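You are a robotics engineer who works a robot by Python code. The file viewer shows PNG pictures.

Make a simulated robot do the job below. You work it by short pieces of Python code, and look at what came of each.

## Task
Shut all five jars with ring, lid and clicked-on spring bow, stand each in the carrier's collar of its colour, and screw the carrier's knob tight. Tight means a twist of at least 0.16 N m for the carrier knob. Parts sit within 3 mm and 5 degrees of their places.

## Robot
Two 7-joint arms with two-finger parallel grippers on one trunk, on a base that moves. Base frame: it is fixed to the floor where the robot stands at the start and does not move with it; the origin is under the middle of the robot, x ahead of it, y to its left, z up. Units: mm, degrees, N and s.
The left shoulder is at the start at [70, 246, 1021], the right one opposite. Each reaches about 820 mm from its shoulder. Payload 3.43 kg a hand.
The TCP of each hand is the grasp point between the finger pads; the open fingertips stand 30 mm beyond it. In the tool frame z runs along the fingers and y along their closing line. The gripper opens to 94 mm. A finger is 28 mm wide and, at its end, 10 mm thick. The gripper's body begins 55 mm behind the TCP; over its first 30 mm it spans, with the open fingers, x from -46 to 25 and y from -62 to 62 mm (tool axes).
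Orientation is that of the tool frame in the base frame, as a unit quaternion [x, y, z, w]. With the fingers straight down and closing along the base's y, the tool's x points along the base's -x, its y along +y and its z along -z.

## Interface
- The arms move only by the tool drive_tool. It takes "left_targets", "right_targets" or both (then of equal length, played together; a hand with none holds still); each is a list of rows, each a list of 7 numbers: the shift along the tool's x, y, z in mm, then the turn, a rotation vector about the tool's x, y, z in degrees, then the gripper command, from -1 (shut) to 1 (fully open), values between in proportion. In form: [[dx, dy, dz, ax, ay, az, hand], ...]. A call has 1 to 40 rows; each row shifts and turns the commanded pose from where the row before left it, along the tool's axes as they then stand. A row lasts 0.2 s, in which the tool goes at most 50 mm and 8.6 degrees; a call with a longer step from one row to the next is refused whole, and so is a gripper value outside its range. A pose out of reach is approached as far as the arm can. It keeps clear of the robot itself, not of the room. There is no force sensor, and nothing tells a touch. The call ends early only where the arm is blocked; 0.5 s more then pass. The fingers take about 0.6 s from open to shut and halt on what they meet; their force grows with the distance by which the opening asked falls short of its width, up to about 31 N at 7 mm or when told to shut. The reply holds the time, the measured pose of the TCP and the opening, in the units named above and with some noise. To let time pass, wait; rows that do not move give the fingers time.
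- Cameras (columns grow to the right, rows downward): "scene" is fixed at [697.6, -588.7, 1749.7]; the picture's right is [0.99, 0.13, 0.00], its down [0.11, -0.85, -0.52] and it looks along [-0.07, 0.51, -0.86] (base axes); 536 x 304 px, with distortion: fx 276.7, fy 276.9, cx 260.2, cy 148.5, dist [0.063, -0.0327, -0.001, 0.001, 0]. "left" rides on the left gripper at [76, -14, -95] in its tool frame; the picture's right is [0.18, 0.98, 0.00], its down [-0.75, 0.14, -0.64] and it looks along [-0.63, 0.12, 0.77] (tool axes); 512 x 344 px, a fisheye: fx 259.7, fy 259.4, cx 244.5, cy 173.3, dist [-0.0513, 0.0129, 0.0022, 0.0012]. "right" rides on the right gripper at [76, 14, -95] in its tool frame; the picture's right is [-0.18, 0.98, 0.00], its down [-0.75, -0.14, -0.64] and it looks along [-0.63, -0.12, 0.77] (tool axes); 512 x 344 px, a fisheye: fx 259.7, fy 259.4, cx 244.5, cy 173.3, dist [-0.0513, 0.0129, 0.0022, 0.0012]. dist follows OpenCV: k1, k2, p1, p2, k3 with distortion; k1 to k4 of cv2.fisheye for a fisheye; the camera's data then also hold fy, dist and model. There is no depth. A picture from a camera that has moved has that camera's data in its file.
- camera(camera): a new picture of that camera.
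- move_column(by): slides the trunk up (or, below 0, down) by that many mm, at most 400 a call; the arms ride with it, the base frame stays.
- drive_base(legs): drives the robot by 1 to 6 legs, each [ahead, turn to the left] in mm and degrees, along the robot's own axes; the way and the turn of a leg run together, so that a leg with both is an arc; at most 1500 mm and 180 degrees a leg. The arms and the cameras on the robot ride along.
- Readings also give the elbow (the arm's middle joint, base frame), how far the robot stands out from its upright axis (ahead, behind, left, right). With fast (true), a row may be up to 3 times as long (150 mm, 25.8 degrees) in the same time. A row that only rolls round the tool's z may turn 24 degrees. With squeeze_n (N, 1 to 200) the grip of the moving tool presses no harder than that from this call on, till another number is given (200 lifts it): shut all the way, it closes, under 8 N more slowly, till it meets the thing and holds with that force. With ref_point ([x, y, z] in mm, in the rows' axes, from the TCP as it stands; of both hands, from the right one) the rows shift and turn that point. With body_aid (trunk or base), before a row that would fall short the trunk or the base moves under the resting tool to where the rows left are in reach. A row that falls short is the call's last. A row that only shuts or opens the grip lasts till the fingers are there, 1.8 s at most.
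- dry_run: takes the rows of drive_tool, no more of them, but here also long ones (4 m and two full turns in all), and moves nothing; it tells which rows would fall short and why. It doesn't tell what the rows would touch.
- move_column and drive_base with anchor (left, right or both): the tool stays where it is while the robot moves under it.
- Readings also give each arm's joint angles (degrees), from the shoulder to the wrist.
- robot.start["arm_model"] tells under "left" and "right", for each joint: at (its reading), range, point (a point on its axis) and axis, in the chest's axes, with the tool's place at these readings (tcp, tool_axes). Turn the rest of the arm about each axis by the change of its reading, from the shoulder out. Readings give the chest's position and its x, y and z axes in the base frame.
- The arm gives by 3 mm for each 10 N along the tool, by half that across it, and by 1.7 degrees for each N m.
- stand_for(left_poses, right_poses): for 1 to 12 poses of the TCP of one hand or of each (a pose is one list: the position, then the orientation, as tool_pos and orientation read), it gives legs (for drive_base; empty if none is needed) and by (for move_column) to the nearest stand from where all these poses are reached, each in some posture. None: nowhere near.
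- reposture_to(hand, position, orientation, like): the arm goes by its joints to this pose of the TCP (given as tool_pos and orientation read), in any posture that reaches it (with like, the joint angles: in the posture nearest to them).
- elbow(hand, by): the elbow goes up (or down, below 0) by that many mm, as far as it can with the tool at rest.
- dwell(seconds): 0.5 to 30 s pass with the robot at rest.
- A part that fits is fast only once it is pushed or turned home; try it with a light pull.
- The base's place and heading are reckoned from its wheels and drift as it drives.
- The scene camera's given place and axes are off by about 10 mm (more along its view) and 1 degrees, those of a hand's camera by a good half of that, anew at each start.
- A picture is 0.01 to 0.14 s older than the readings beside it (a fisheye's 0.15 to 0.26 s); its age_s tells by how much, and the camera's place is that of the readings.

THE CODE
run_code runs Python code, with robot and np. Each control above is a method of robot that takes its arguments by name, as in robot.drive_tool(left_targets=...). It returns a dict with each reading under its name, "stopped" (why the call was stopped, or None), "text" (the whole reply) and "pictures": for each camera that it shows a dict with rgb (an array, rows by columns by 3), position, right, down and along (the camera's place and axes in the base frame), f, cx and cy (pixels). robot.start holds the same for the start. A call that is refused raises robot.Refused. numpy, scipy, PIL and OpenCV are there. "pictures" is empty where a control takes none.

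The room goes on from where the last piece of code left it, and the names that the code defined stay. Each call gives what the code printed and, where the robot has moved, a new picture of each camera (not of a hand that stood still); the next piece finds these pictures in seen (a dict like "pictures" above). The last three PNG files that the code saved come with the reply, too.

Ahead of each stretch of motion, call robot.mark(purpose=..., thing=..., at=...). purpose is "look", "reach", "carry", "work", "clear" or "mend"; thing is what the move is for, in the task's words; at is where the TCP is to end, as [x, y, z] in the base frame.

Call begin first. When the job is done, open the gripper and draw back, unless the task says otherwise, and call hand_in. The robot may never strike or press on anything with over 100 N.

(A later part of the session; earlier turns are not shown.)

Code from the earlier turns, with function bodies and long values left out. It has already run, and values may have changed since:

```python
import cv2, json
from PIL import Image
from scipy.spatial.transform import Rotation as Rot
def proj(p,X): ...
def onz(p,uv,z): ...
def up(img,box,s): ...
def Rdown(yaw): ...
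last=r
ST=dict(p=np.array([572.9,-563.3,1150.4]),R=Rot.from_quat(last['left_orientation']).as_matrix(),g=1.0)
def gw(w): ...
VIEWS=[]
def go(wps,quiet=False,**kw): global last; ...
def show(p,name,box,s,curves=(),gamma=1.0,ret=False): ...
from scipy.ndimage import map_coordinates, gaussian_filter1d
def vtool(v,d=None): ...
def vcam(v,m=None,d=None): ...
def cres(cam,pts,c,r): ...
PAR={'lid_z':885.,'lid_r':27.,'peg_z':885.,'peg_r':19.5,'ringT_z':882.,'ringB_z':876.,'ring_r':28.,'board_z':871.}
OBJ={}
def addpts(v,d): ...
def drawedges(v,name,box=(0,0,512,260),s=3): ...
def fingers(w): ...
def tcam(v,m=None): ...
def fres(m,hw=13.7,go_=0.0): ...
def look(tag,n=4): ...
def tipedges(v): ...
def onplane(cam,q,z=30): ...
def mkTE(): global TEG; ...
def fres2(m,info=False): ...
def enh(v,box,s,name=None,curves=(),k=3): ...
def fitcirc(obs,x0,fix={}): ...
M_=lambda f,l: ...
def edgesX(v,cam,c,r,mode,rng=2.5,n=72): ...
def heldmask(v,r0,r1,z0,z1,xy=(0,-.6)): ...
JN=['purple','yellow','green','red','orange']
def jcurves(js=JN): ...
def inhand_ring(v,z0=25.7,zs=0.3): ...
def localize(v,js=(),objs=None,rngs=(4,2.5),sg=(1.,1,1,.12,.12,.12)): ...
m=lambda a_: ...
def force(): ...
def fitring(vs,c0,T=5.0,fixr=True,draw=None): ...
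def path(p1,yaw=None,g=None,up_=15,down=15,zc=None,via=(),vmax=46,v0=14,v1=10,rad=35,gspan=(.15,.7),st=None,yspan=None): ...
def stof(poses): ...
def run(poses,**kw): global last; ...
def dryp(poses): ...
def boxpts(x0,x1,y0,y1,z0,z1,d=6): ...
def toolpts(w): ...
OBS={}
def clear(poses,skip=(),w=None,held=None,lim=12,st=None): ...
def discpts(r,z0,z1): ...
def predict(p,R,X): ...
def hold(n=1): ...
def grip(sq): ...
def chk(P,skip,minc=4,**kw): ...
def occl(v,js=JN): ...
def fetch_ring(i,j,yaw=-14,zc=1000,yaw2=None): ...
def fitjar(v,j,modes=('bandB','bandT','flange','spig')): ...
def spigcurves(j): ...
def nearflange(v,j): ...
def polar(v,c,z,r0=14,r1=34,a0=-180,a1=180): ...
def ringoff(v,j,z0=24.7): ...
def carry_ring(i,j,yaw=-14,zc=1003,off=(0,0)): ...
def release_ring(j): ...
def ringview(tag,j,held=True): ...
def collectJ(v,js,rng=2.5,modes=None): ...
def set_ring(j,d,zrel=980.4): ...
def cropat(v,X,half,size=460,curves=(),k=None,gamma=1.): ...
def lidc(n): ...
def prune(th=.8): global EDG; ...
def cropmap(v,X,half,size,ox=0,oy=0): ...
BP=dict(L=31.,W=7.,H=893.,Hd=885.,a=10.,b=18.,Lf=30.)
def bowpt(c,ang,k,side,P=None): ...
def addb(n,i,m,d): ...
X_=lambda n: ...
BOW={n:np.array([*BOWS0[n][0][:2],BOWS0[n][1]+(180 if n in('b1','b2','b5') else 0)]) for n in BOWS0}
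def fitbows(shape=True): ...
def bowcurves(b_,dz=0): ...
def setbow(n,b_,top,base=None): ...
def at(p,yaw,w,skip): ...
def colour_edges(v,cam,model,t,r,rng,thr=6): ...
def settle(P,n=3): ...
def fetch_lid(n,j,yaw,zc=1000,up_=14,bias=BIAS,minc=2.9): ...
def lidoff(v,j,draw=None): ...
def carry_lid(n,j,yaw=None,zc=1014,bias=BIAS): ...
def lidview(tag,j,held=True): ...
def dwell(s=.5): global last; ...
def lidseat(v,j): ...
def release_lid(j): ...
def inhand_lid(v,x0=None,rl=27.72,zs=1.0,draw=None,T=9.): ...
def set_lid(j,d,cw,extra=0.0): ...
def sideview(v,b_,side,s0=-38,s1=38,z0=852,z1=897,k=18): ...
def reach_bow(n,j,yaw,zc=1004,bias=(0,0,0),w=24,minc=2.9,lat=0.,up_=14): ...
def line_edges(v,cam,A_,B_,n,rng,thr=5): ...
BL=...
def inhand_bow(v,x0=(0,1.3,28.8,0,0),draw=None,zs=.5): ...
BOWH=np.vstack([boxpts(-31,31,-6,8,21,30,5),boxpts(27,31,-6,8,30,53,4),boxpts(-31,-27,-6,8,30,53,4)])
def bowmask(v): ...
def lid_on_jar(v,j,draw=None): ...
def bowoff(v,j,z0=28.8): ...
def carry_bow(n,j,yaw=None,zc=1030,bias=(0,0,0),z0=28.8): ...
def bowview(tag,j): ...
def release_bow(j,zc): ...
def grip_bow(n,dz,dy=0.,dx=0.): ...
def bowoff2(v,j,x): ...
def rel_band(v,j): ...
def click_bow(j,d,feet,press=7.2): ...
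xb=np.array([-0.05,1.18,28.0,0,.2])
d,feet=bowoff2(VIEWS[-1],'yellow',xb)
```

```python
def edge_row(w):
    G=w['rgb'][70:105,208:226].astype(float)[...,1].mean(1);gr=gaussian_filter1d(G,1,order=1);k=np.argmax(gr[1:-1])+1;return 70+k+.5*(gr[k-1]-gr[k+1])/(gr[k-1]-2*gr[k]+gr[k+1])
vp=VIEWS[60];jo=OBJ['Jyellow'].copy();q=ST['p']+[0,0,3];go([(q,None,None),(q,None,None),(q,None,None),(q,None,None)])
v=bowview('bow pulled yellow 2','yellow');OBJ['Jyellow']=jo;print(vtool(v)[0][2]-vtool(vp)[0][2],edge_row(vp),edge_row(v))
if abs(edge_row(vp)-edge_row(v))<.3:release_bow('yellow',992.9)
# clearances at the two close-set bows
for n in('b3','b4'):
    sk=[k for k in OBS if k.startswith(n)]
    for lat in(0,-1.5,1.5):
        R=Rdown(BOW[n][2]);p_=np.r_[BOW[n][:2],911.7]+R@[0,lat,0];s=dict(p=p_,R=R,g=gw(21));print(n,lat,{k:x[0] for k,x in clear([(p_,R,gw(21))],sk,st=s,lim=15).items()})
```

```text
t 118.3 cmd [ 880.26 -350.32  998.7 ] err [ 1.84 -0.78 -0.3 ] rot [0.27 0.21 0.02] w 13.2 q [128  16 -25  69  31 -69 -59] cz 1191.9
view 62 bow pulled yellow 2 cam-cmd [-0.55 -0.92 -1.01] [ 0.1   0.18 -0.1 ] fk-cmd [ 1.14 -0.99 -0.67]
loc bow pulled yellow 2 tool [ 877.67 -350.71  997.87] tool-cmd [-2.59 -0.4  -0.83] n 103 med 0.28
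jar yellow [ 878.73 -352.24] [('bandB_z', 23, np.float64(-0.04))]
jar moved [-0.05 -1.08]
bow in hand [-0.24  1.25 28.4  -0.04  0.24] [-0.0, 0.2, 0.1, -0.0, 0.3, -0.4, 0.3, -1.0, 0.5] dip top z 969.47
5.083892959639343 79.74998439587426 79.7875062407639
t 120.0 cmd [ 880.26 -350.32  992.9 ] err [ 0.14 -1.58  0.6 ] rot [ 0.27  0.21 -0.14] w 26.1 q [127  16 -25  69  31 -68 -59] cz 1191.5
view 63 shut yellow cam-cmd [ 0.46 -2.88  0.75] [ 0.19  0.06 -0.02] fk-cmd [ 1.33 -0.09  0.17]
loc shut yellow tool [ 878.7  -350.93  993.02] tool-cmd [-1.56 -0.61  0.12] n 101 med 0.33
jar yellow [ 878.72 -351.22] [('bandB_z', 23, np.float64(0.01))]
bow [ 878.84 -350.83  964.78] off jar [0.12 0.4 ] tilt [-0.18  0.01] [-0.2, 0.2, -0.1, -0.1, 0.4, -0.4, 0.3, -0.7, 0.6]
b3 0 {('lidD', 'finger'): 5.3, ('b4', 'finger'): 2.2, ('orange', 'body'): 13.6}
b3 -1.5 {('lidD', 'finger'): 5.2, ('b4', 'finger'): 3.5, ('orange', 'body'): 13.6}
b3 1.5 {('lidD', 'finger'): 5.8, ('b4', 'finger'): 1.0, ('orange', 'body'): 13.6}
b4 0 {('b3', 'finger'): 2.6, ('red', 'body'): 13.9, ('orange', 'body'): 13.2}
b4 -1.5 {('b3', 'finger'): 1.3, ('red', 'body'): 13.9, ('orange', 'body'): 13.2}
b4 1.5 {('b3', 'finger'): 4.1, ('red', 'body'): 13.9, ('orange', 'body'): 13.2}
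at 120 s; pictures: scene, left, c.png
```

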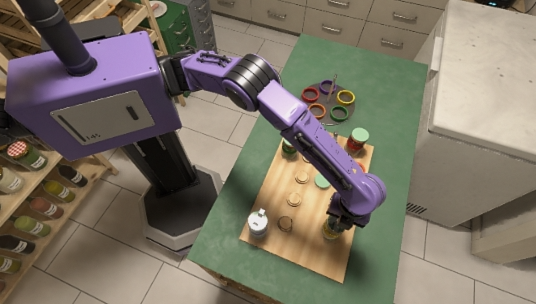

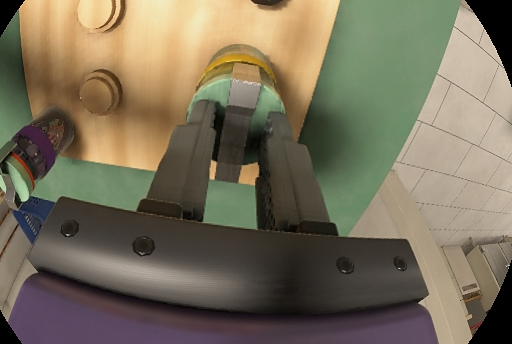

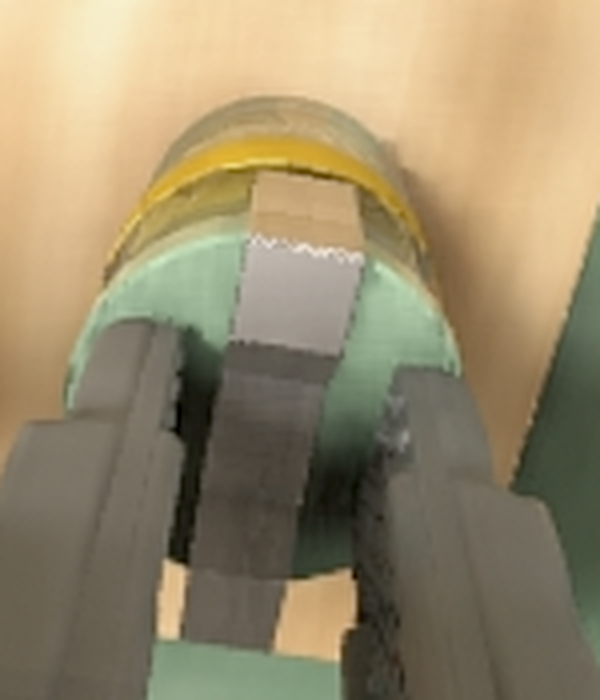

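```python
def hover_bow(n,j,yaw,zc=1016,bias=(0,0,0),w=21,lat=0.,up_=24):
    R=Rdown(yaw);tgt=np.r_[BOW[n][:2],926.]-np.array(bias)-R@[0,1.2-lat,0]
    robot.mark(purpose="reach",thing="spring bow for the %s jar"%j,at=[tgt[0],tgt[1],911.5])
    P=path(tgt,yaw,gw(w),up_=up_,down=25,zc=zc,rad=30,v1=6,yspan=(up_+4,-50),gspan=(.2,.65));chk(P,[k for k in OBS if k.startswith(n)],minc=2.9);run(settle(P,3))
    v=look(n+' hover',4);occl(v);localize(v,JN);tp,Rt=vtool(v);x0=Rt.T@(np.r_[BOW[n][:2],BP['Hd']]-tp);print('bow dip top in tool, by the map',x0)
    x,r=inhand_bow(v,np.r_[x0,0,0],zs=1.);print('by the picture',x,r)
    show(vcam(v),'a.png',(170,20,310,200),6,bowcurves(BOW[n]),gamma=.7);return x
x=hover_bow('b3','green',BOW['b3'][2],bias=(.5,.3,.5),lat=-.7)
```

```text
rows 14 clear {('yellow', 'finger'): (10.1, [880.0, -348.0, 1003.0]), ('Byellow', 'finger'): (5.3, [880.0, -348.0, 1003.0]), ('b4', 'finger'): (8.1, [872.0, -140.0, 926.0])} every row is in reach
t 123.5 cmd [ 872.14 -140.07  925.5 ] yaw -21.9 err [ 0.66 -0.23  0.5 ] [ 0.13  0.09 -0.05] w 21.3 q [131  20 -46  96  48 -49 -21] chest [176.5, -101.4, 1191.8] fk [1.24 0.2  0.73]
view 64 b3 hover cam-cmd [ 0.45 -0.86  1.1 ] [ 0.16 -0.11  0.01] fk-cmd [1.24 0.2  0.73]
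loc b3 hover tool [ 873.12 -140.22  926.09] tool-cmd [ 0.98 -0.15  0.59] n 183 med 0.27
bow dip top in tool, by the map [ 0.41  2.06 43.04]
by the picture [ 0.7   1.93 42.15  0.31  0.27] [-0.0, 0.3, -0.1, -0.2, 0.6, 0.0, -0.5, -0.7, 0.2]
at 124 s; pictures: scene, left, a.png
```

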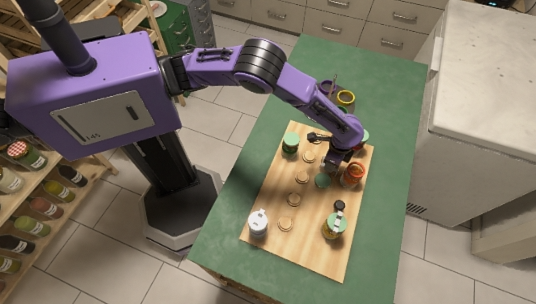

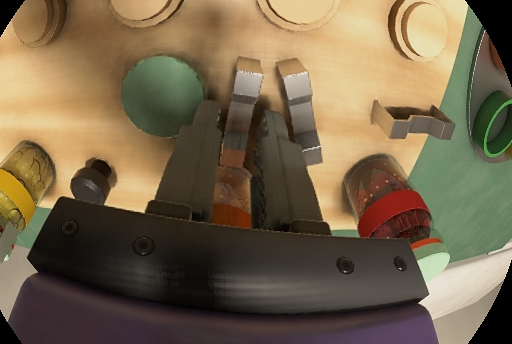

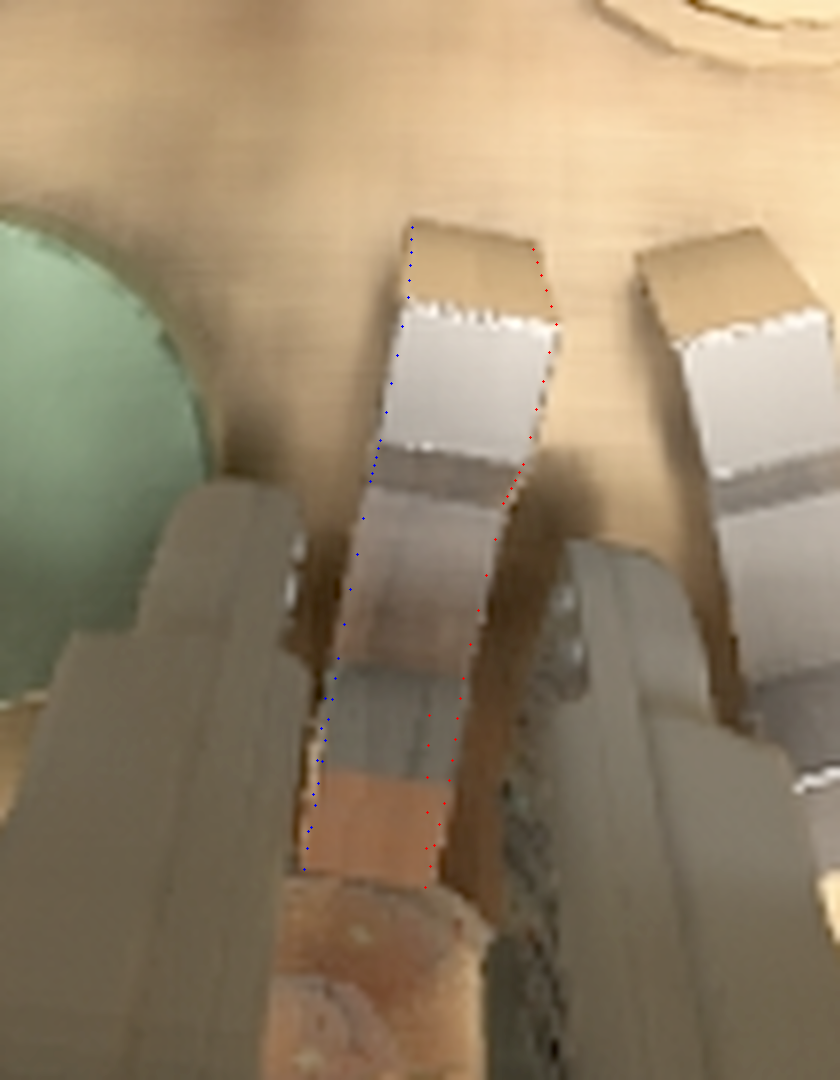

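```python
def down_grip_bow(n,x,dy=0.):
    q=ST['p']+ST['R']@[x[0]*.8,dy,x[2]-28.4];go([(q+[0,0,3],None,None,6),(q,None,None),(q,None,None)]);grip(200)
    v=look(n+' gripped',3);v['held']='bow';x,r=inhand_bow(v,zs=1.5);print('in hand',x,r);assert 11.5<last['left_grip_width']<15;return x
def carry_bow(n,j,xb,yaw=None,zc=1031,bias=(0,0,0),up_=50):
    R=ST['R'] if yaw is None else Rdown(yaw);tgt=np.r_[OBJ['J'+j],1019.]-np.array(bias)-R@[xb[0],xb[1],0]
    for k in[k for k in OBS if k.startswith(n)]:del OBS[k]
    robot.mark(purpose="carry",thing="spring bow onto the %s jar"%j,at=[tgt[0],tgt[1],993.])
    P=path(tgt,yaw,None,up_=up_,down=9,zc=zc,rad=30,v1=7,yspan=(100,-9));chk(P,[],w=13.3,held=BOWH,minc=2.2);run(settle(P,3))
    v=look('bow over '+j,6);v['held']='bow';bowmask(v);occl(v);localize(v,[k for k in JN if k!=j]);fitjar(v,j,('bandB',));print('in hand now',inhand_bow(v,xb));return bowoff2(v,j,xb)
xb=down_grip_bow('b3',x,.2)
assert 27.2<xb[2]<29.8
d,feet=carry_bow('b3','green',xb,bias=(1.2,-.3,.8))
```

```text
t 124.6 cmd [ 871.69 -139.68  911.75] err [-0.69 -1.32  1.45] rot [ 0.11 -0.02 -0.16] w 21.3 q [130  22 -45  95  48 -47 -22] cz 1191.8
t 125.1 cmd [ 871.69 -139.68  911.75] yaw -21.9 err [-0.59 -1.32  1.25] [ 0.11 -0.02 -0.16] w 13.0 q [129  22 -45  95  48 -47 -22] chest [176.6, -101.4, 1191.8] fk [ 1.43 -0.66  0.77]
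view 65 b3 gripped cam-cmd [ 0.18 -1.13  1.  ] [ 0.14  0.01 -0.09] fk-cmd [ 1.43 -0.66  0.77]
in hand [ 0.32  0.98 27.75  0.11  1.26] [0.0, -0.2, -0.0, -0.1, 0.2, 0.1, -0.4, -1.0, 0.4]
rows 9 clear {('b4', 'finger'): (9.7, [872.0, -140.0, 921.0]), ('green', 'held'): (3.2, [730.0, -84.0, 1018.0])} every row is in reach
t 127.7 cmd [ 729.93  -83.98 1018.2 ] yaw -21.9 err [-0.23 -0.62  0.4 ] [ 0.22 -0.04 -0.16] w 13.0 q [156  -1 -58 133  45 -46 -30] chest [176.3, -101.5, 1191.3] fk [0.88 0.08 1.17]
view 66 bow over green cam-cmd [ 0.85 -0.11  1.72] [ 0.14 -0.12 -0.08] fk-cmd [0.88 0.08 1.17]
loc bow over green tool [ 730.78  -84.13 1019.34] tool-cmd [ 0.85 -0.16  1.14] n 130 med 0.33
jar green [731.1  -82.68] [('bandB_z', 25, np.float64(0.04))]
in hand now (array([ 0.4 ,  0.99, 27.99,  0.36,  0.87]), [0.1, 0.1, -0.0, -0.4, 0.8, -0.0, -0.1, -0.5, 0.1])
lid [730.89 -82.44 961.6 ] off jar [-0.21  0.24] 23 0.96
feet centre [730.7  -83.42 967.2 ] correction [0.3  0.86] in tool [0.05 0.91 0.  ]
at 128 s; pictures: scene, left, a.png
```

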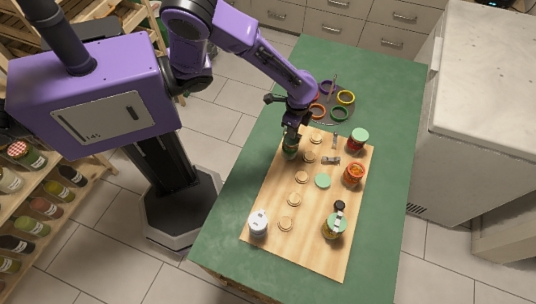

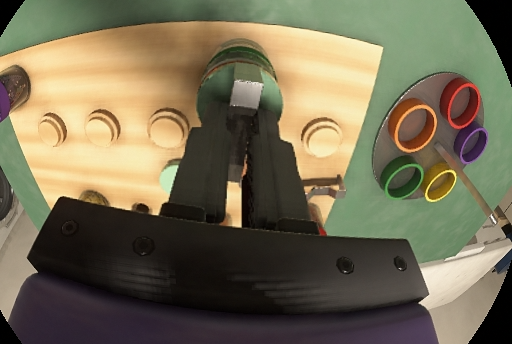

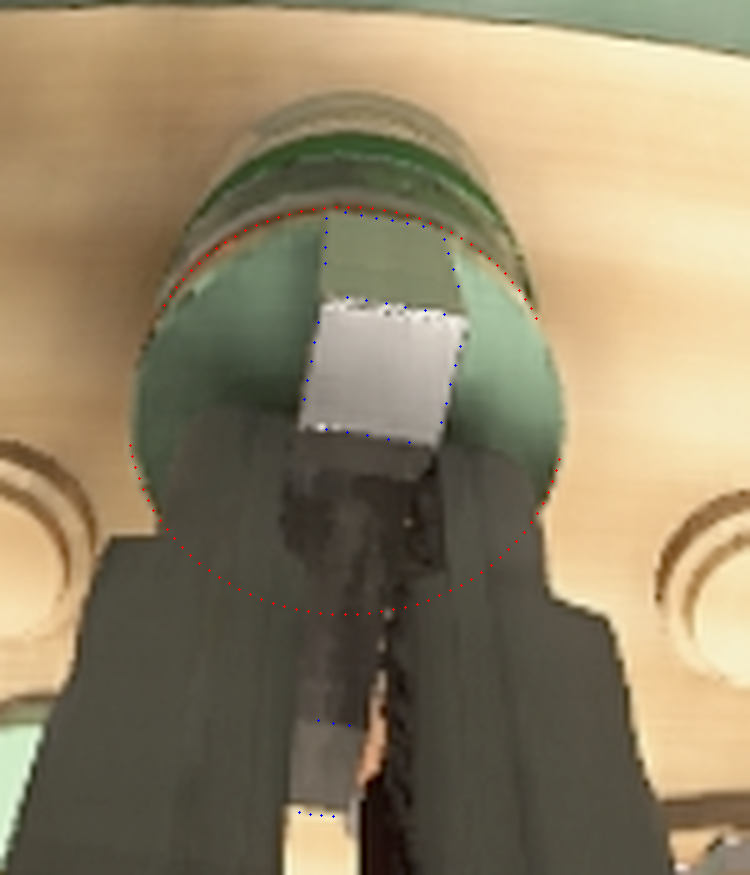

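```python
def click_bow(j,d,feet,press=7.0):
    zb=ST['p'][2]-(feet[2]+24.4-965.1)+.5
    q=np.r_[ST['p'][:2]+d,zb+15.5];go([(q+[0,0,7.5],None,None),(q,None,None,3.8),(q,None,None),(q,None,None),(q,None,None)])
    v=bowview('bow started '+j,j);tp,Rt=vtool(v);lag=tp[2]-(993.1+16);print('height against plan',lag.round(2))
    if lag>2.0:show(vcam(v),'a.png',(170,20,320,195),6,gamma=.75);print('feet blocked');return False
    zb=q[2]-(tp[2]-993.0)
    robot.mark(purpose="work",thing="press the spring bow home on the %s jar"%j,at=[q[0],q[1],zb])
    q=np.r_[q[:2],zb-press];go([(q+[0,0,9],None,None,5),(q,None,None,3),(q,None,None),(q,None,None),(q,None,None)])
    vp=bowview('bow pressed '+j,j);zp=vtool(vp)[0][2];jo=OBJ['J'+j].copy()
    robot.mark(purpose="work",thing="light pull on the %s jar's spring bow"%j,at=[q[0],q[1],zb+5.5])
    q=np.r_[q[:2],zb+5.5];go([(q,None,None,4.5),(q,None,None),(q,None,None),(q,None,None)])
    v=bowview('bow pulled '+j,j);OBJ['J'+j]=jo;rise=vtool(v)[0][2]-zp;print('hand rose by',rise.round(2),'lid edge row pressed/pulled',edge_row(vp).round(2),edge_row(v).round(2))
    Image.fromarray(np.hstack([up(w['rgb'],(170,20,320,195),5) for w in(vp,v)])).save('b.png')
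    if rise>3 and abs(edge_row(vp)-edge_row(v))<.4:release_bow(j,zb+.1);return True
    print('not confirmed',zb);return False
click_bow('green',np.array([.8,.9]),feet)
```

```text
t 128.9 cmd [ 730.73  -83.08 1007.7 ] err [0.87 0.38 1.  ] rot [ 0.11 -0.02 -0.16] w 13.0 q [156   1 -57 132  45 -44 -31] cz 1191.3
view 67 bow started green cam-cmd [-0.55 -0.17  1.33] [ 0.14 -0.06 -0.05] fk-cmd [ 1.13 -0.41  1.28]
loc bow started green tool [ 731.67  -83.14 1009.46] tool-cmd [ 0.94 -0.06  1.76] n 115 med 0.28
jar green [731.2 -82.4] [('bandB_z', 25, np.float64(0.01))]
jar moved [0.1  0.28]
bow in hand [ 0.29  0.97 28.23  0.41  0.84] [-0.1, 0.0, 0.0, -0.2, 0.4, 0.1, -0.2, -0.6, 0.2] dip top z 981.24
height against plan 0.36
t 130.8 cmd [730.73 -83.08 984.24] err [-0.83  0.58 10.16] rot [ 0.29 -0.29 -0.05] w 13.0 q [154   4 -56 132  45 -40 -33] cz 1191.3
view 68 bow pressed green cam-cmd [-1.13 -1.19  9.97] [ 0.38 -0.31 -0.07] fk-cmd [-1.15 -0.02  8.98]
loc bow pressed green tool [730.   -83.57 993.97] tool-cmd [-0.73 -0.49  9.73] n 104 med 0.26
jar green [731.13 -82.44] [('bandB_z', 25, np.float64(-0.03))]
jar moved [-0.07 -0.04]
bow in hand [ 0.03  1.11 28.6   0.38  0.33] [0.0, -0.0, 0.1, -0.1, 0.1, -0.1, -0.0, -0.9, 0.4] dip top z 965.37
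t 132.1 cmd [730.73 -83.08 996.74] err [ 0.27 -1.12 -0.24] rot [ 0.11 -0.02 -0.16] w 13.0 q [155   3 -56 132  45 -41 -32] cz 1191.9
view 69 bow pulled green cam-cmd [-0.17 -1.07 -0.03] [ 0.18 -0.05 -0.1 ] fk-cmd [ 0.7  -0.1   0.87]
loc bow pulled green tool [731.6  -83.51 996.56] tool-cmd [ 0.87 -0.44 -0.18] n 107 med 0.21
jar green [732.96 -82.83] [('bandB_z', 24, np.float64(-0.01))]
jar moved [ 1.84 -0.39]
bow in hand [ 0.1   1.11 28.51  0.26  0.32] [0.0, 0.1, -0.0, -0.1, 0.2, -0.1, -0.0, -0.9, 0.4] dip top z 968.05
hand rose by 2.59 lid edge row pressed/pulled 82.82 83.24
not confirmed 991.2422643064102
at 132 s; pictures: scene, left, b.png
```

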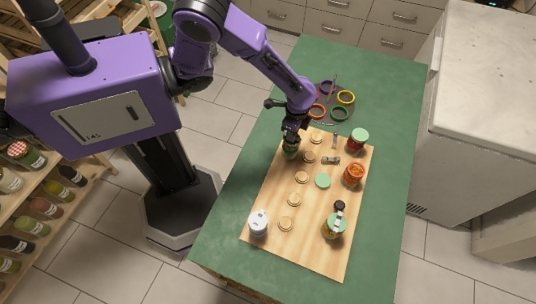

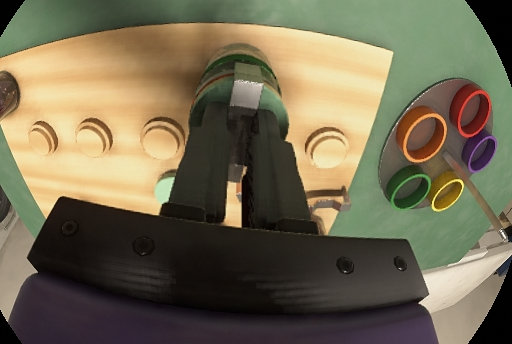

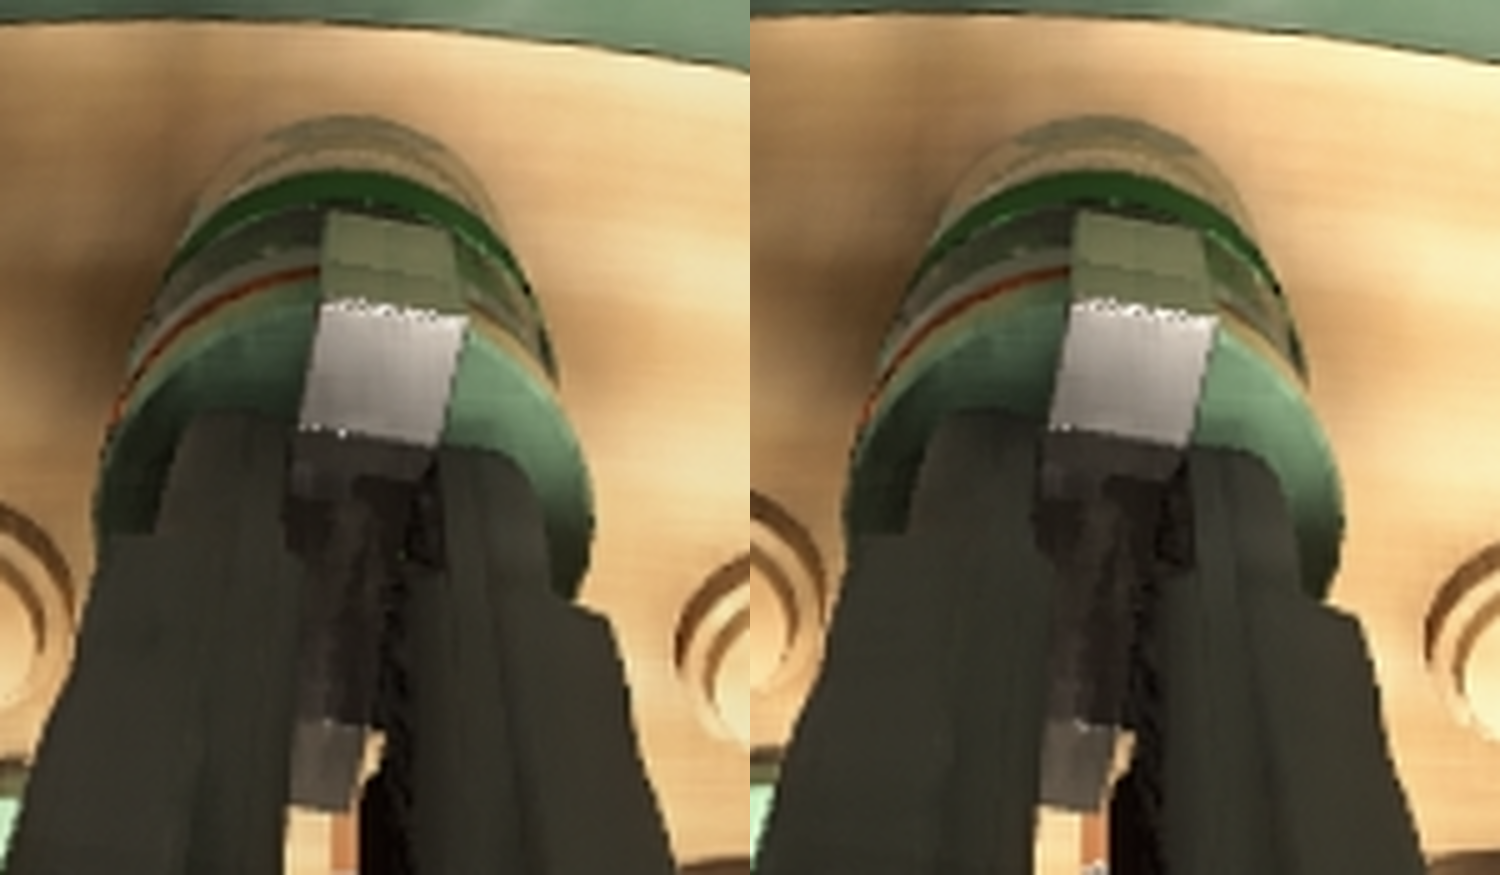

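```python
def band_vs_hand(vp,v,j):
    """shift of the band's lower edge in the picture: seen, and what a jar left standing would give"""
    cp=vcam(vp);c_=np.r_[OBJ['J'+j],PAR['bandB_z']];e1=edgesX(vp,cp,c_,PAR['band_r'],'bandB',3);e2=edgesX(v,cp,c_,PAR['band_r'],'bandB',3)
    seen_=np.median(cres(cp,e2,c_,PAR['band_r']))-np.median(cres(cp,e1,c_,PAR['band_r']))
    X=onz(cp,e1,c_[2]);free=np.median(cres(cp,proj(vcam(v),X),c_,PAR['band_r']))-np.median(cres(cp,e1,c_,PAR['band_r']))
    print('band shift seen %.2f px, if the jar had stayed %.2f px'%(seen_,free));return seen_,free
s_,f_=band_vs_hand(VIEWS[68],VIEWS[69],'green')
if abs(s_)<.25*abs(f_):release_bow('green',993.2)
print([(y,at([*OBJ['lidD'],899.5],y,65,['lidD'])) for y in(-45,-30,-22,-14,-5,0,5,15)])
```

```text
band shift seen 0.15 px, if the jar had stayed -1.99 px
t 133.6 cmd [730.73 -83.08 993.2 ] err [ 1.57 -1.22  1.  ] rot [ 0.27  0.18 -0.05] w 26.0 q [155   3 -56 132  45 -41 -33] cz 1192.0
view 70 shut green cam-cmd [ 0.6  -0.44  1.67] [ 0.18 -0.01 -0.  ] fk-cmd [ 0.71 -0.24  2.41]
loc shut green tool [731.89 -83.59 995.3 ] tool-cmd [ 1.16 -0.51  2.1 ] n 88 med 0.23
jar green [732.13 -82.68] [('bandB_z', 24, np.float64(-0.0))]
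bow [731.5  -82.73 965.64] off jar [-0.62 -0.06] tilt [0.31 0.19] [0.0, 0.5, 0.1, -0.1, 0.1, -0.0, 0.0, -0.6, 0.6]
[(-45, (1.0, ('orange', 'body'))), (-30, (1.0, ('orange', 'body'))), (-22, (4.9, ('orange', 'body'))), (-14, (10.7, ('orange', 'body'))), (-5, (15.3, ('orange', 'body'))), (0, (17.0, ('orange', 'body'))), (5, (17.8, ('orange', 'body'))), (15, (17.7, ('b4', 'finger')))]
at 134 s; pictures: scene, left, c.png
```

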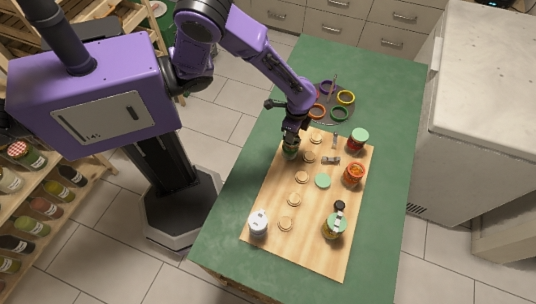

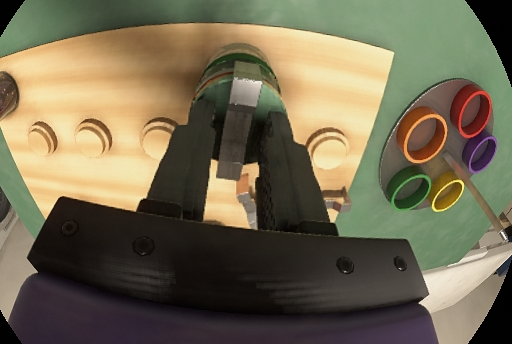

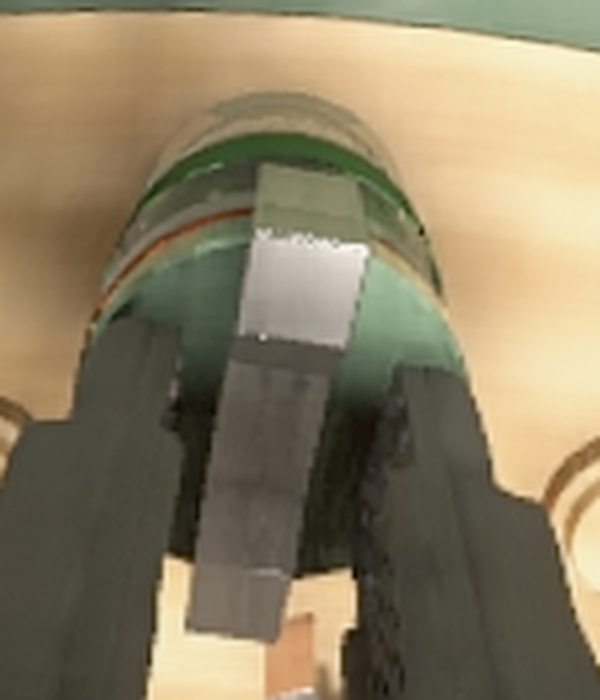

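```python
fetch_lid('D','orange',4,zc=1018,up_=24,bias=np.array([.6,0,.6]))
d,cw=carry_lid('D','orange',bias=np.array([.5,0,.8]))
```

```text
rows 9 clear {('green', 'finger'): (10.0, [731.0, -84.0, 1003.0]), ('Bgreen', 'finger'): (5.1, [731.0, -84.0, 1003.0])} every row is in reach
t 135.9 cmd [ 852.96 -183.21  899.  ] yaw 4.0 err [ 1.94 -0.79  2.  ] [ 0.23 -0.11 -0.1 ] w 64.8 q [124  14 -43  97  58 -48   4] chest [176.0, -100.7, 1192.4] fk [0.69 1.03 1.85]
t 136.7 cmd [ 852.96 -183.21  899.  ] yaw 4.0 err [ 1.54 -0.39  1.9 ] [ 0.12 -0.11 -0.1 ] w 55.2 q [124  14 -43  97  58 -48   4] chest [175.7, -100.9, 1192.4] fk [-0.13  0.66  1.68]
view 71 lidD gripped cam-cmd [ 0.8  -0.4   1.45] [ 0.14 -0.3  -0.1 ] fk-cmd [-0.13  0.66  1.68]
loc lidD gripped tool [ 854.09 -183.46  900.33] tool-cmd [ 1.13 -0.25  1.33] n 120 med 0.48
expected in tool [ 0.62  0.29 23.96] in hand (array([ 2.12, -0.64, 22.23, -0.22, -5.74]), 0.31, 72)
rows 7 clear {} every row is in reach
t 138.7 cmd [ 944.13 -168.44  997.7 ] yaw 4.0 err [ 1.27 -0.96  2.2 ] [ 0.23 -0.11 -0.1 ] w 55.0 q [126  21 -51  75  54 -71  18] chest [177.4, -101.4, 1192.3] fk [ 1.82 -0.72  2.01]
view 72 lid over orange cam-cmd [0.24 0.07 1.49] [ 0.2 -0.4  0. ] fk-cmd [ 1.82 -0.72  2.01]
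loc lid over orange tool [ 944.98 -169.12 1000.8 ] tool-cmd [ 0.85 -0.68  3.1 ] n 73 med 0.24
jar orange [ 944.35 -168.31] [('bandB_z', 25, np.float64(0.0))]
in hand (array([ 0.16,  1.36, 24.08,  0.14, -0.05]), 0.17, 78) disc bottom [ 944.75 -167.62  967.73] correction [-0.39 -0.68]
at 139 s; pictures: scene, left, b.png, a.png
```

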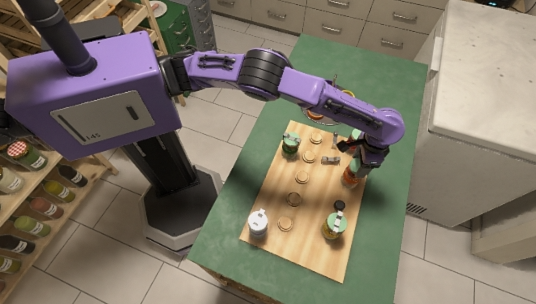

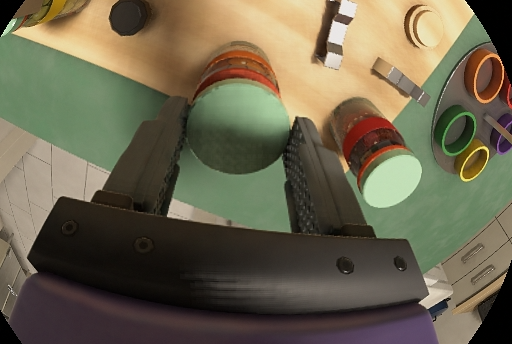

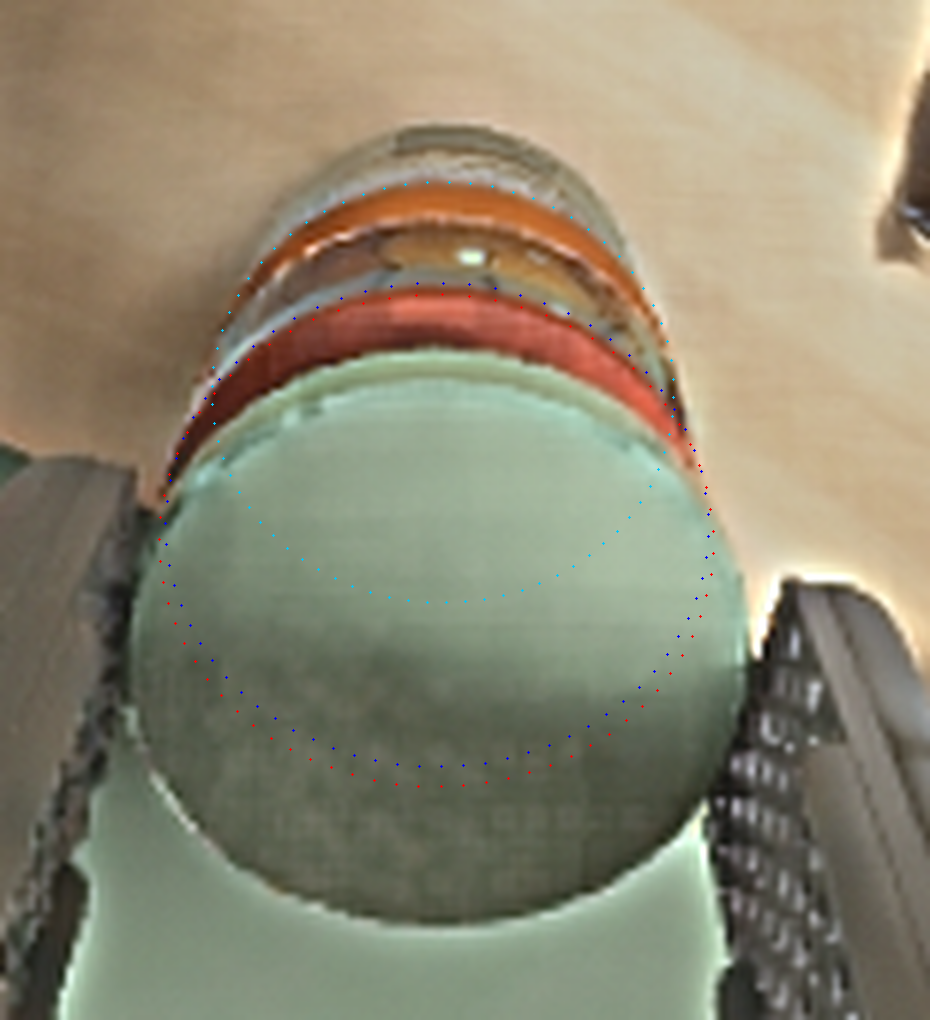

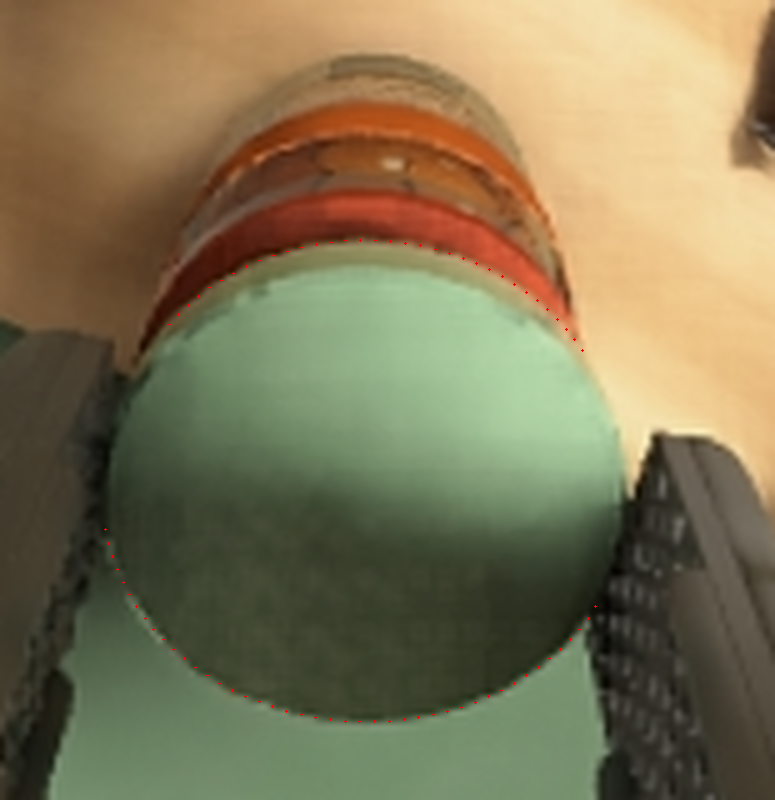

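```python
res_=set_lid('orange',d,cw,-.7)
v=VIEWS[-1];tp,Rt=vtool(v);x=inhand_lid(v,[0.2,1.3,23.8,0,0],T=0.);print('by the top edge',x,tp+Rt@x[0][:3])
Image.open('a.png').save('b.png')
assert res_ is not None and min(np.abs(x[0][3:5]).max(),np.abs(res_[1]).max())<2
x=hover_bow('b4','orange',BOW['b4'][2],bias=(.8,-.3,1.),w=23,zc=1010,up_=22)
```

```text
t 140.1 cmd [ 943.74 -169.12  983.97] err [ 0.06 -1.28  1.53] rot [ 0.23 -0.11 -0.1 ] w 55.0 q [125  21 -50  75  54 -69  17] cz 1192.3
view 73 lid down orange cam-cmd [ 0.09 -0.88  1.98] [ 0.17 -0.29 -0.06] fk-cmd [ 1.2  -0.82  1.02]
loc lid down orange tool [ 944.22 -170.08  984.74] tool-cmd [ 0.48 -0.95  0.77] n 96 med 0.25
in hand (array([ 0.04,  1.39, 24.08,  0.47,  0.07]), 0.16, 77) disc bottom [ 944.16 -168.57  951.66] correction [0.19 0.27]
t 141.1 cmd [ 943.74 -169.12  983.97] err [ 0.26 -1.38  1.33] rot [ 0.23 -0.11 -0.1 ] w 66.4 q [125  21 -50  75  54 -69  17] cz 1192.3
view 74 lidded orange cam-cmd [ 0.27 -0.99  1.75] [ 0.17 -0.28 -0.06] fk-cmd [ 1.36 -0.9   0.87]
loc lidded orange tool [ 944.43 -170.28  984.59] tool-cmd [ 0.69 -1.15  0.62] n 92 med 0.25
lid top [ 944.08 -168.76  961.33] off [-0.28 -0.45] tilt [1.42 0.27] (0.16, 74)
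by the top edge (array([ 0.79,  1.35, 23.17,  0.33,  0.18]), 0.14, 72) [ 943.6  -168.89  961.43]
rows 7 clear {('orange', 'finger'): (4.7, [943.0, -169.0, 993.0])} every row is in reach
t 143.6 cmd [ 879.09 -101.72  925.  ] yaw 5.4 err [ 1.71 -0.88  1.4 ] [ 0.45  0.25 -0.05] w 23.4 q [129  22 -51  95  54 -51  -1] chest [177.2, -101.3, 1191.9] fk [ 2.11 -0.15  1.4 ]
view 75 b4 hover cam-cmd [ 1.07 -1.13  2.09] [ 0.39  0.04 -0.04] fk-cmd [ 2.11 -0.15  1.4 ]
loc b4 hover tool [ 880.84 -102.18  925.49] tool-cmd [ 1.75 -0.46  0.49] n 75 med 0.32
bow dip top in tool, by the map [ 0.85  1.07 42.44]
by the picture [ 0.67  0.95 41.96  0.32  0.25] [-0.0, 0.5, -0.1, -0.2, 0.7, -0.0, -0.3, -0.8, 0.3]
at 144 s; pictures: scene, left, b.png, a.png
```

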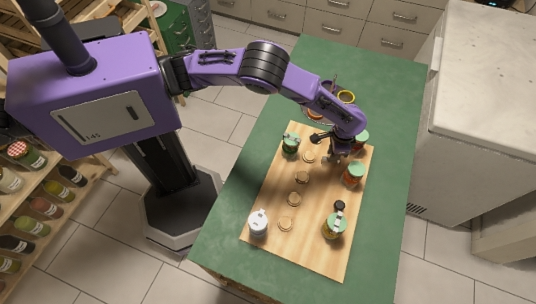

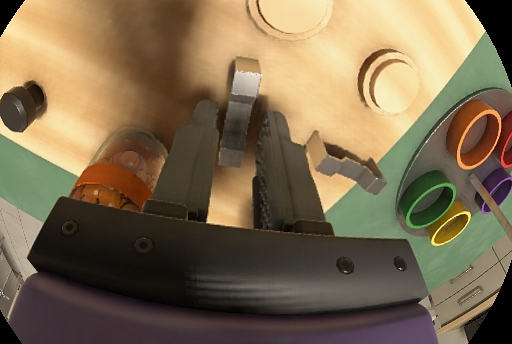

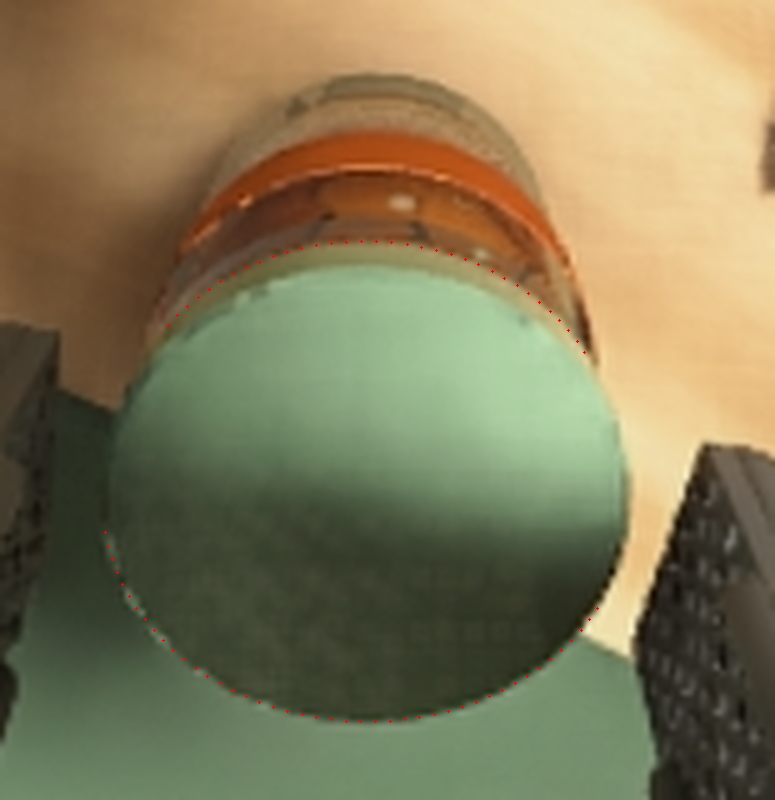

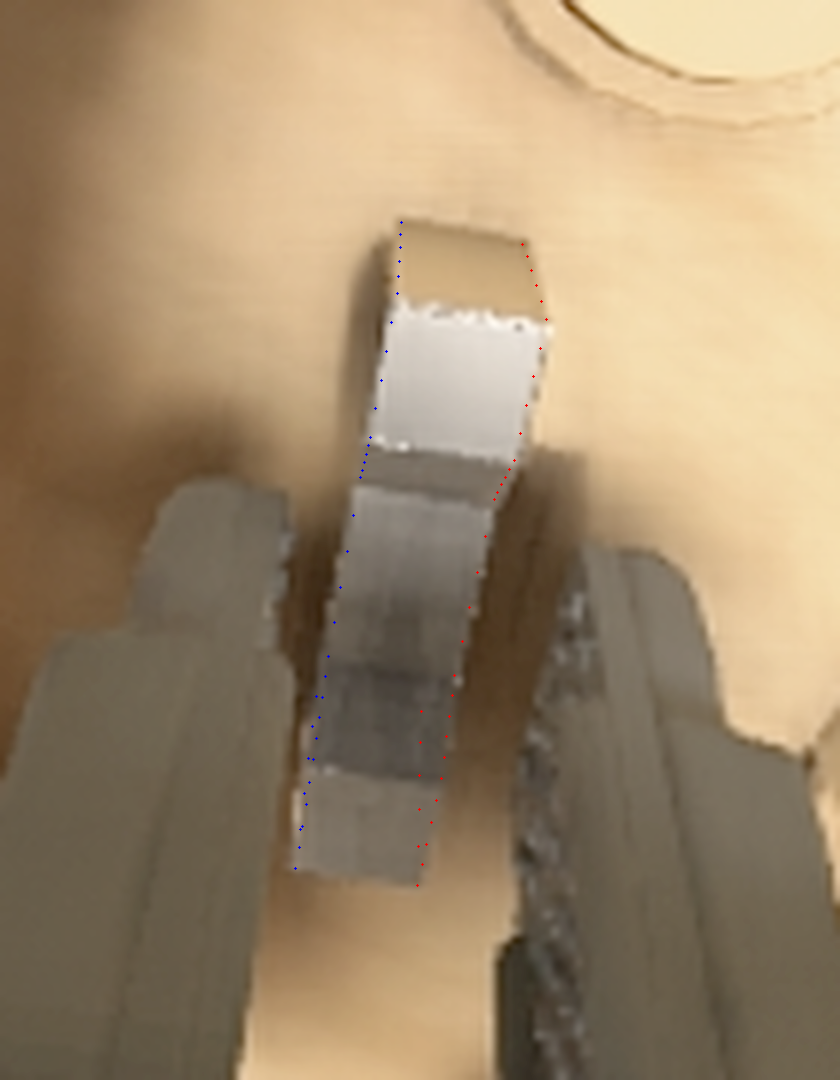

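```python
xb=down_grip_bow('b4',x,-.2)
assert 27.2<xb[2]<29.8
d,feet=carry_bow('b4','orange',xb,bias=(.6,-.8,.5))
```

```text
t 144.5 cmd [ 878.58 -101.97  911.44] err [1.22 0.37 3.16] rot [ 0.45  0.25 -0.05] w 23.4 q [128  23 -50  95  54 -50  -2] cz 1191.9
t 145.1 cmd [ 878.58 -101.97  911.44] yaw 5.4 err [1.42 0.27 2.86] [ 0.45  0.25 -0.05] w 13.1 q [128  23 -50  95  54 -50  -2] chest [177.2, -101.4, 1191.9] fk [ 2.67 -1.45  1.92]
view 76 b4 gripped cam-cmd [ 0.8  -0.89  1.74] [ 0.33  0.04 -0.06] fk-cmd [ 2.67 -1.45  1.92]
in hand [-0.22  1.31 29.16  0.11  0.21] [0.0, 0.1, 0.1, -0.0, 0.0, -0.1, 0.1, -0.5, 0.3]
rows 7 clear {('orange', 'held'): (2.9, [944.0, -169.0, 1018.0])} every row is in reach
t 147.2 cmd [ 943.66 -168.83 1018.5 ] yaw 5.4 err [ 1.24 -1.67  2.8 ] [ 0.23  0.01 -0.16] w 13.1 q [128  20 -53  74  54 -74  21] chest [177.2, -101.3, 1191.9] fk [ 1.6  -1.05  2.6 ]
view 77 bow over orange cam-cmd [-0.16 -2.91  1.65] [ 0.2  -0.13 -0.18] fk-cmd [ 1.6  -1.05  2.6 ]
loc bow over orange tool [ 944.13 -171.26 1020.47] tool-cmd [ 0.47 -2.43  1.97] n 80 med 0.22
jar orange [ 944.2  -168.62] [('bandB_z', 25, np.float64(-0.03))]
in hand now (array([ 0.64,  1.11, 27.72,  1.49,  1.11]), [-0.0, -0.1, 0.1, 0.1, -0.1, 0.2, -0.8, -0.5, 0.1])
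lid [ 944.42 -168.44  961.58] off jar [0.22 0.18] 22 0.35
feet centre [ 944.18 -169.43  966.93] correction [0.13 0.9 ] in tool [-0.21  0.89  0.  ]
at 147 s; pictures: scene, left, a.png
```

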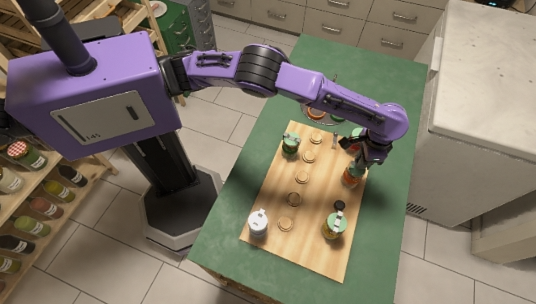

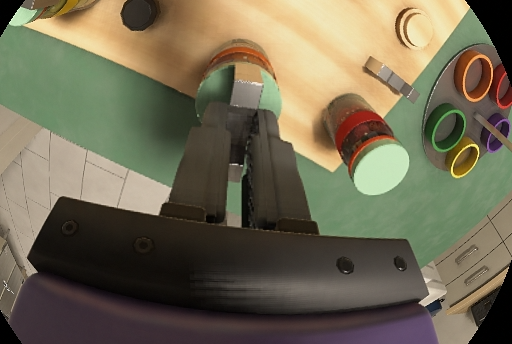

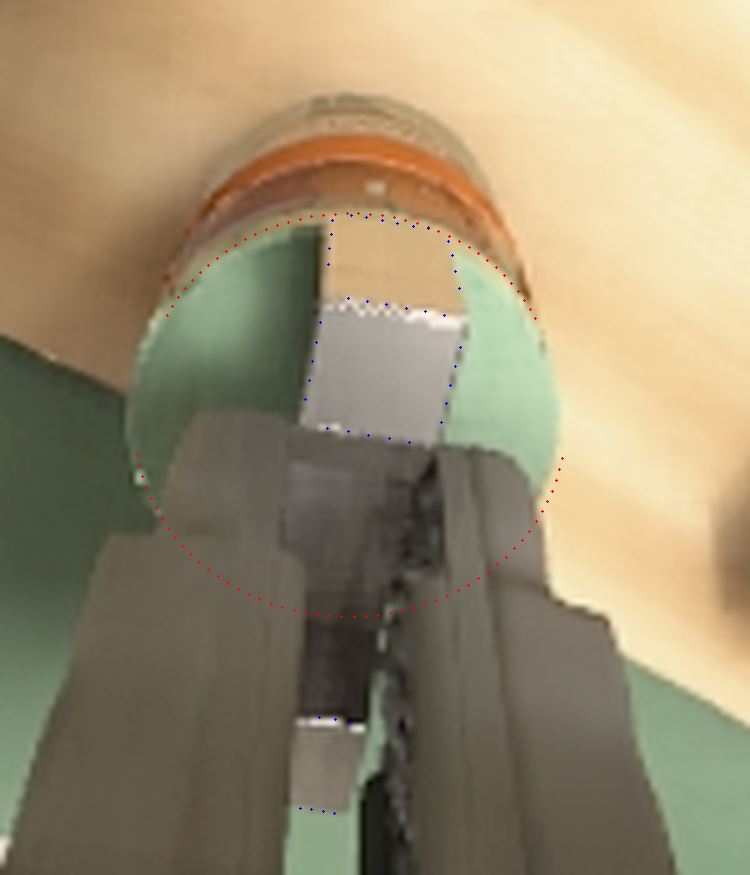

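```python
def click_bow(j,d,feet,xb,press=6.5):
    zb=ST['p'][2]-(feet[2]+24.4-965.1)+.5
    q=np.r_[ST['p'][:2]+d,zb+15.5];go([(q+[0,0,7.5],None,None),(q,None,None,3.8),(q,None,None),(q,None,None),(q,None,None)])
    v=bowview('bow started '+j,j);tp,Rt=vtool(v);lag=tp[2]-xb[2]-(965.1+16);x2=inhand_bow(v,xb)[0];print('height against plan',lag.round(2))
    if lag>2.0 or abs(x2[3]-xb[3])>3:show(vcam(v),'a.png',(170,20,320,195),6,gamma=.75);print('feet blocked');return False
    zb=q[2]-(tp[2]-xb[2]-965.1)+.5
    robot.mark(purpose="work",thing="press the spring bow home on the %s jar"%j,at=[q[0],q[1],zb])
    q=np.r_[q[:2],zb-press];go([(q+[0,0,9],None,None,5),(q,None,None,3),(q,None,None),(q,None,None),(q,None,None)])
    vp=bowview('bow pressed '+j,j);zp=vtool(vp)[0][2];jo=OBJ['J'+j].copy()
    robot.mark(purpose="work",thing="light pull on the %s jar's spring bow"%j,at=[q[0],q[1],zb+6.5])
    q=np.r_[q[:2],zb+6.5];go([(q,None,None,4.5),(q,None,None),(q,None,None),(q,None,None)])
    v=bowview('bow pulled '+j,j);OBJ['J'+j]=jo;rise=vtool(v)[0][2]-zp;print('hand rose by',rise.round(2),'lid edge row pressed/pulled',edge_row(vp).round(2),edge_row(v).round(2));s_,f_=band_vs_hand(vp,v,j)
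    Image.fromarray(np.hstack([up(w['rgb'],(170,20,320,195),5) for w in(vp,v)])).save('b.png')
    if rise>2.5 and abs(s_)<.25 and abs(f_)>.8:release_bow(j,q[2]-rise-.8);return True
    print('not confirmed',zb);return False
click_bow('orange',np.array([-.2,.6]),feet,xb)
print([(round(y),at([*BOW['b5'][:2],911.5],y,21,[k for k in OBS if k.startswith('b5')])) for y in(BOW['b5'][2],BOW['b5'][2]-180)])
```

```text
t 148.5 cmd [ 943.46 -168.23 1008.27] err [ 1.14 -1.57  1.13] rot [ 0.23  0.01 -0.05] w 13.1 q [127  20 -52  74  54 -72  20] cz 1191.9
view 78 bow started orange cam-cmd [-0.27 -1.72  2.01] [ 0.4  -0.09 -0.06] fk-cmd [ 1.43 -0.99  1.49]
loc bow started orange tool [ 944.32 -169.82 1009.69] tool-cmd [ 0.86 -1.59  1.42] n 81 med 0.28
jar orange [ 944.38 -168.6 ] [('bandB_z', 23, np.float64(0.04))]
jar moved [0.19 0.02]
bow in hand [-0.29  1.24 29.17  0.38  0.24] [0.1, -0.3, 0.1, -0.1, -0.1, 0.2, -0.8, -0.8, 0.8] dip top z 980.52
height against plan -0.57
t 150.4 cmd [ 943.46 -168.23  986.84] err [ 0.14 -0.47  7.76] rot [ 0.35 -0.21 -0.27] w 13.1 q [126  21 -51  74  54 -70  20] cz 1191.5
view 79 bow pressed orange cam-cmd [-0.75 -2.61  7.95] [ 0.4  -0.25 -0.21] fk-cmd [ 0.73 -1.64  7.45]
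loc bow pressed orange tool [ 943.4  -169.92  994.05] tool-cmd [-0.06 -1.69  7.21] n 78 med 0.24
jar orange [ 944.02 -168.28] [('bandB_z', 24, np.float64(0.02))]
jar moved [-0.37  0.32]
bow in hand [-0.37  1.26 29.24  0.38  0.39] [0.1, -0.3, 0.1, -0.1, -0.1, 0.1, -0.7, -1.0, 0.4] dip top z 964.82
t 151.8 cmd [ 943.46 -168.23  999.84] err [ 1.14 -1.27 -0.44] rot [ 0.23  0.01 -0.16] w 13.1 q [127  21 -51  75  54 -71  20] cz 1191.9
view 80 bow pulled orange cam-cmd [ 0.08 -1.74 -0.25] [ 0.28  0.02 -0.15] fk-cmd [ 0.77 -0.76 -0.06]
loc bow pulled orange tool [ 944.13 -169.02  999.37] tool-cmd [ 0.66 -0.78 -0.47] n 75 med 0.27
jar orange [ 945.81 -169.82] [('bandB_z', 20, np.float64(-0.1))]
jar moved [ 1.79 -1.54]
bow in hand [-0.37  1.25 29.25  0.37  0.43] [0.1, -0.3, 0.1, -0.1, -0.1, 0.1, -0.6, -0.9, 0.4] dip top z 970.13
hand rose by 5.32 lid edge row pressed/pulled 79.98 79.94
band shift seen 0.02 px, if the jar had stayed -2.29 px
t 153.5 cmd [ 943.46 -168.23  993.72] err [ 0.54 -2.07  1.78] rot [ 0.23  0.01 -0.27] w 26.0 q [126  21 -51  74  54 -71  20] cz 1191.7
view 81 shut orange cam-cmd [ 0.68 -1.28  1.3 ] [ 0.33  0.   -0.09] fk-cmd [ 1.19 -1.68  1.53]
loc shut orange tool [ 944.41 -169.87  995.19] tool-cmd [ 0.95 -1.63  1.48] n 78 med 0.32
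jar orange [ 945.19 -168.18] [('bandB_z', 23, np.float64(0.02))]
bow [ 945.03 -168.23  964.85] off jar [-0.16 -0.05] tilt [0.53 0.73] [0.1, -0.5, 0.2, -0.2, -0.0, 0.4, -0.8, -0.9, 0.3]
[(82, (4.5, ('red', 'body'))), (-98, (4.5, ('red', 'body')))]
at 153 s; pictures: scene, left, b.png, c.png
```

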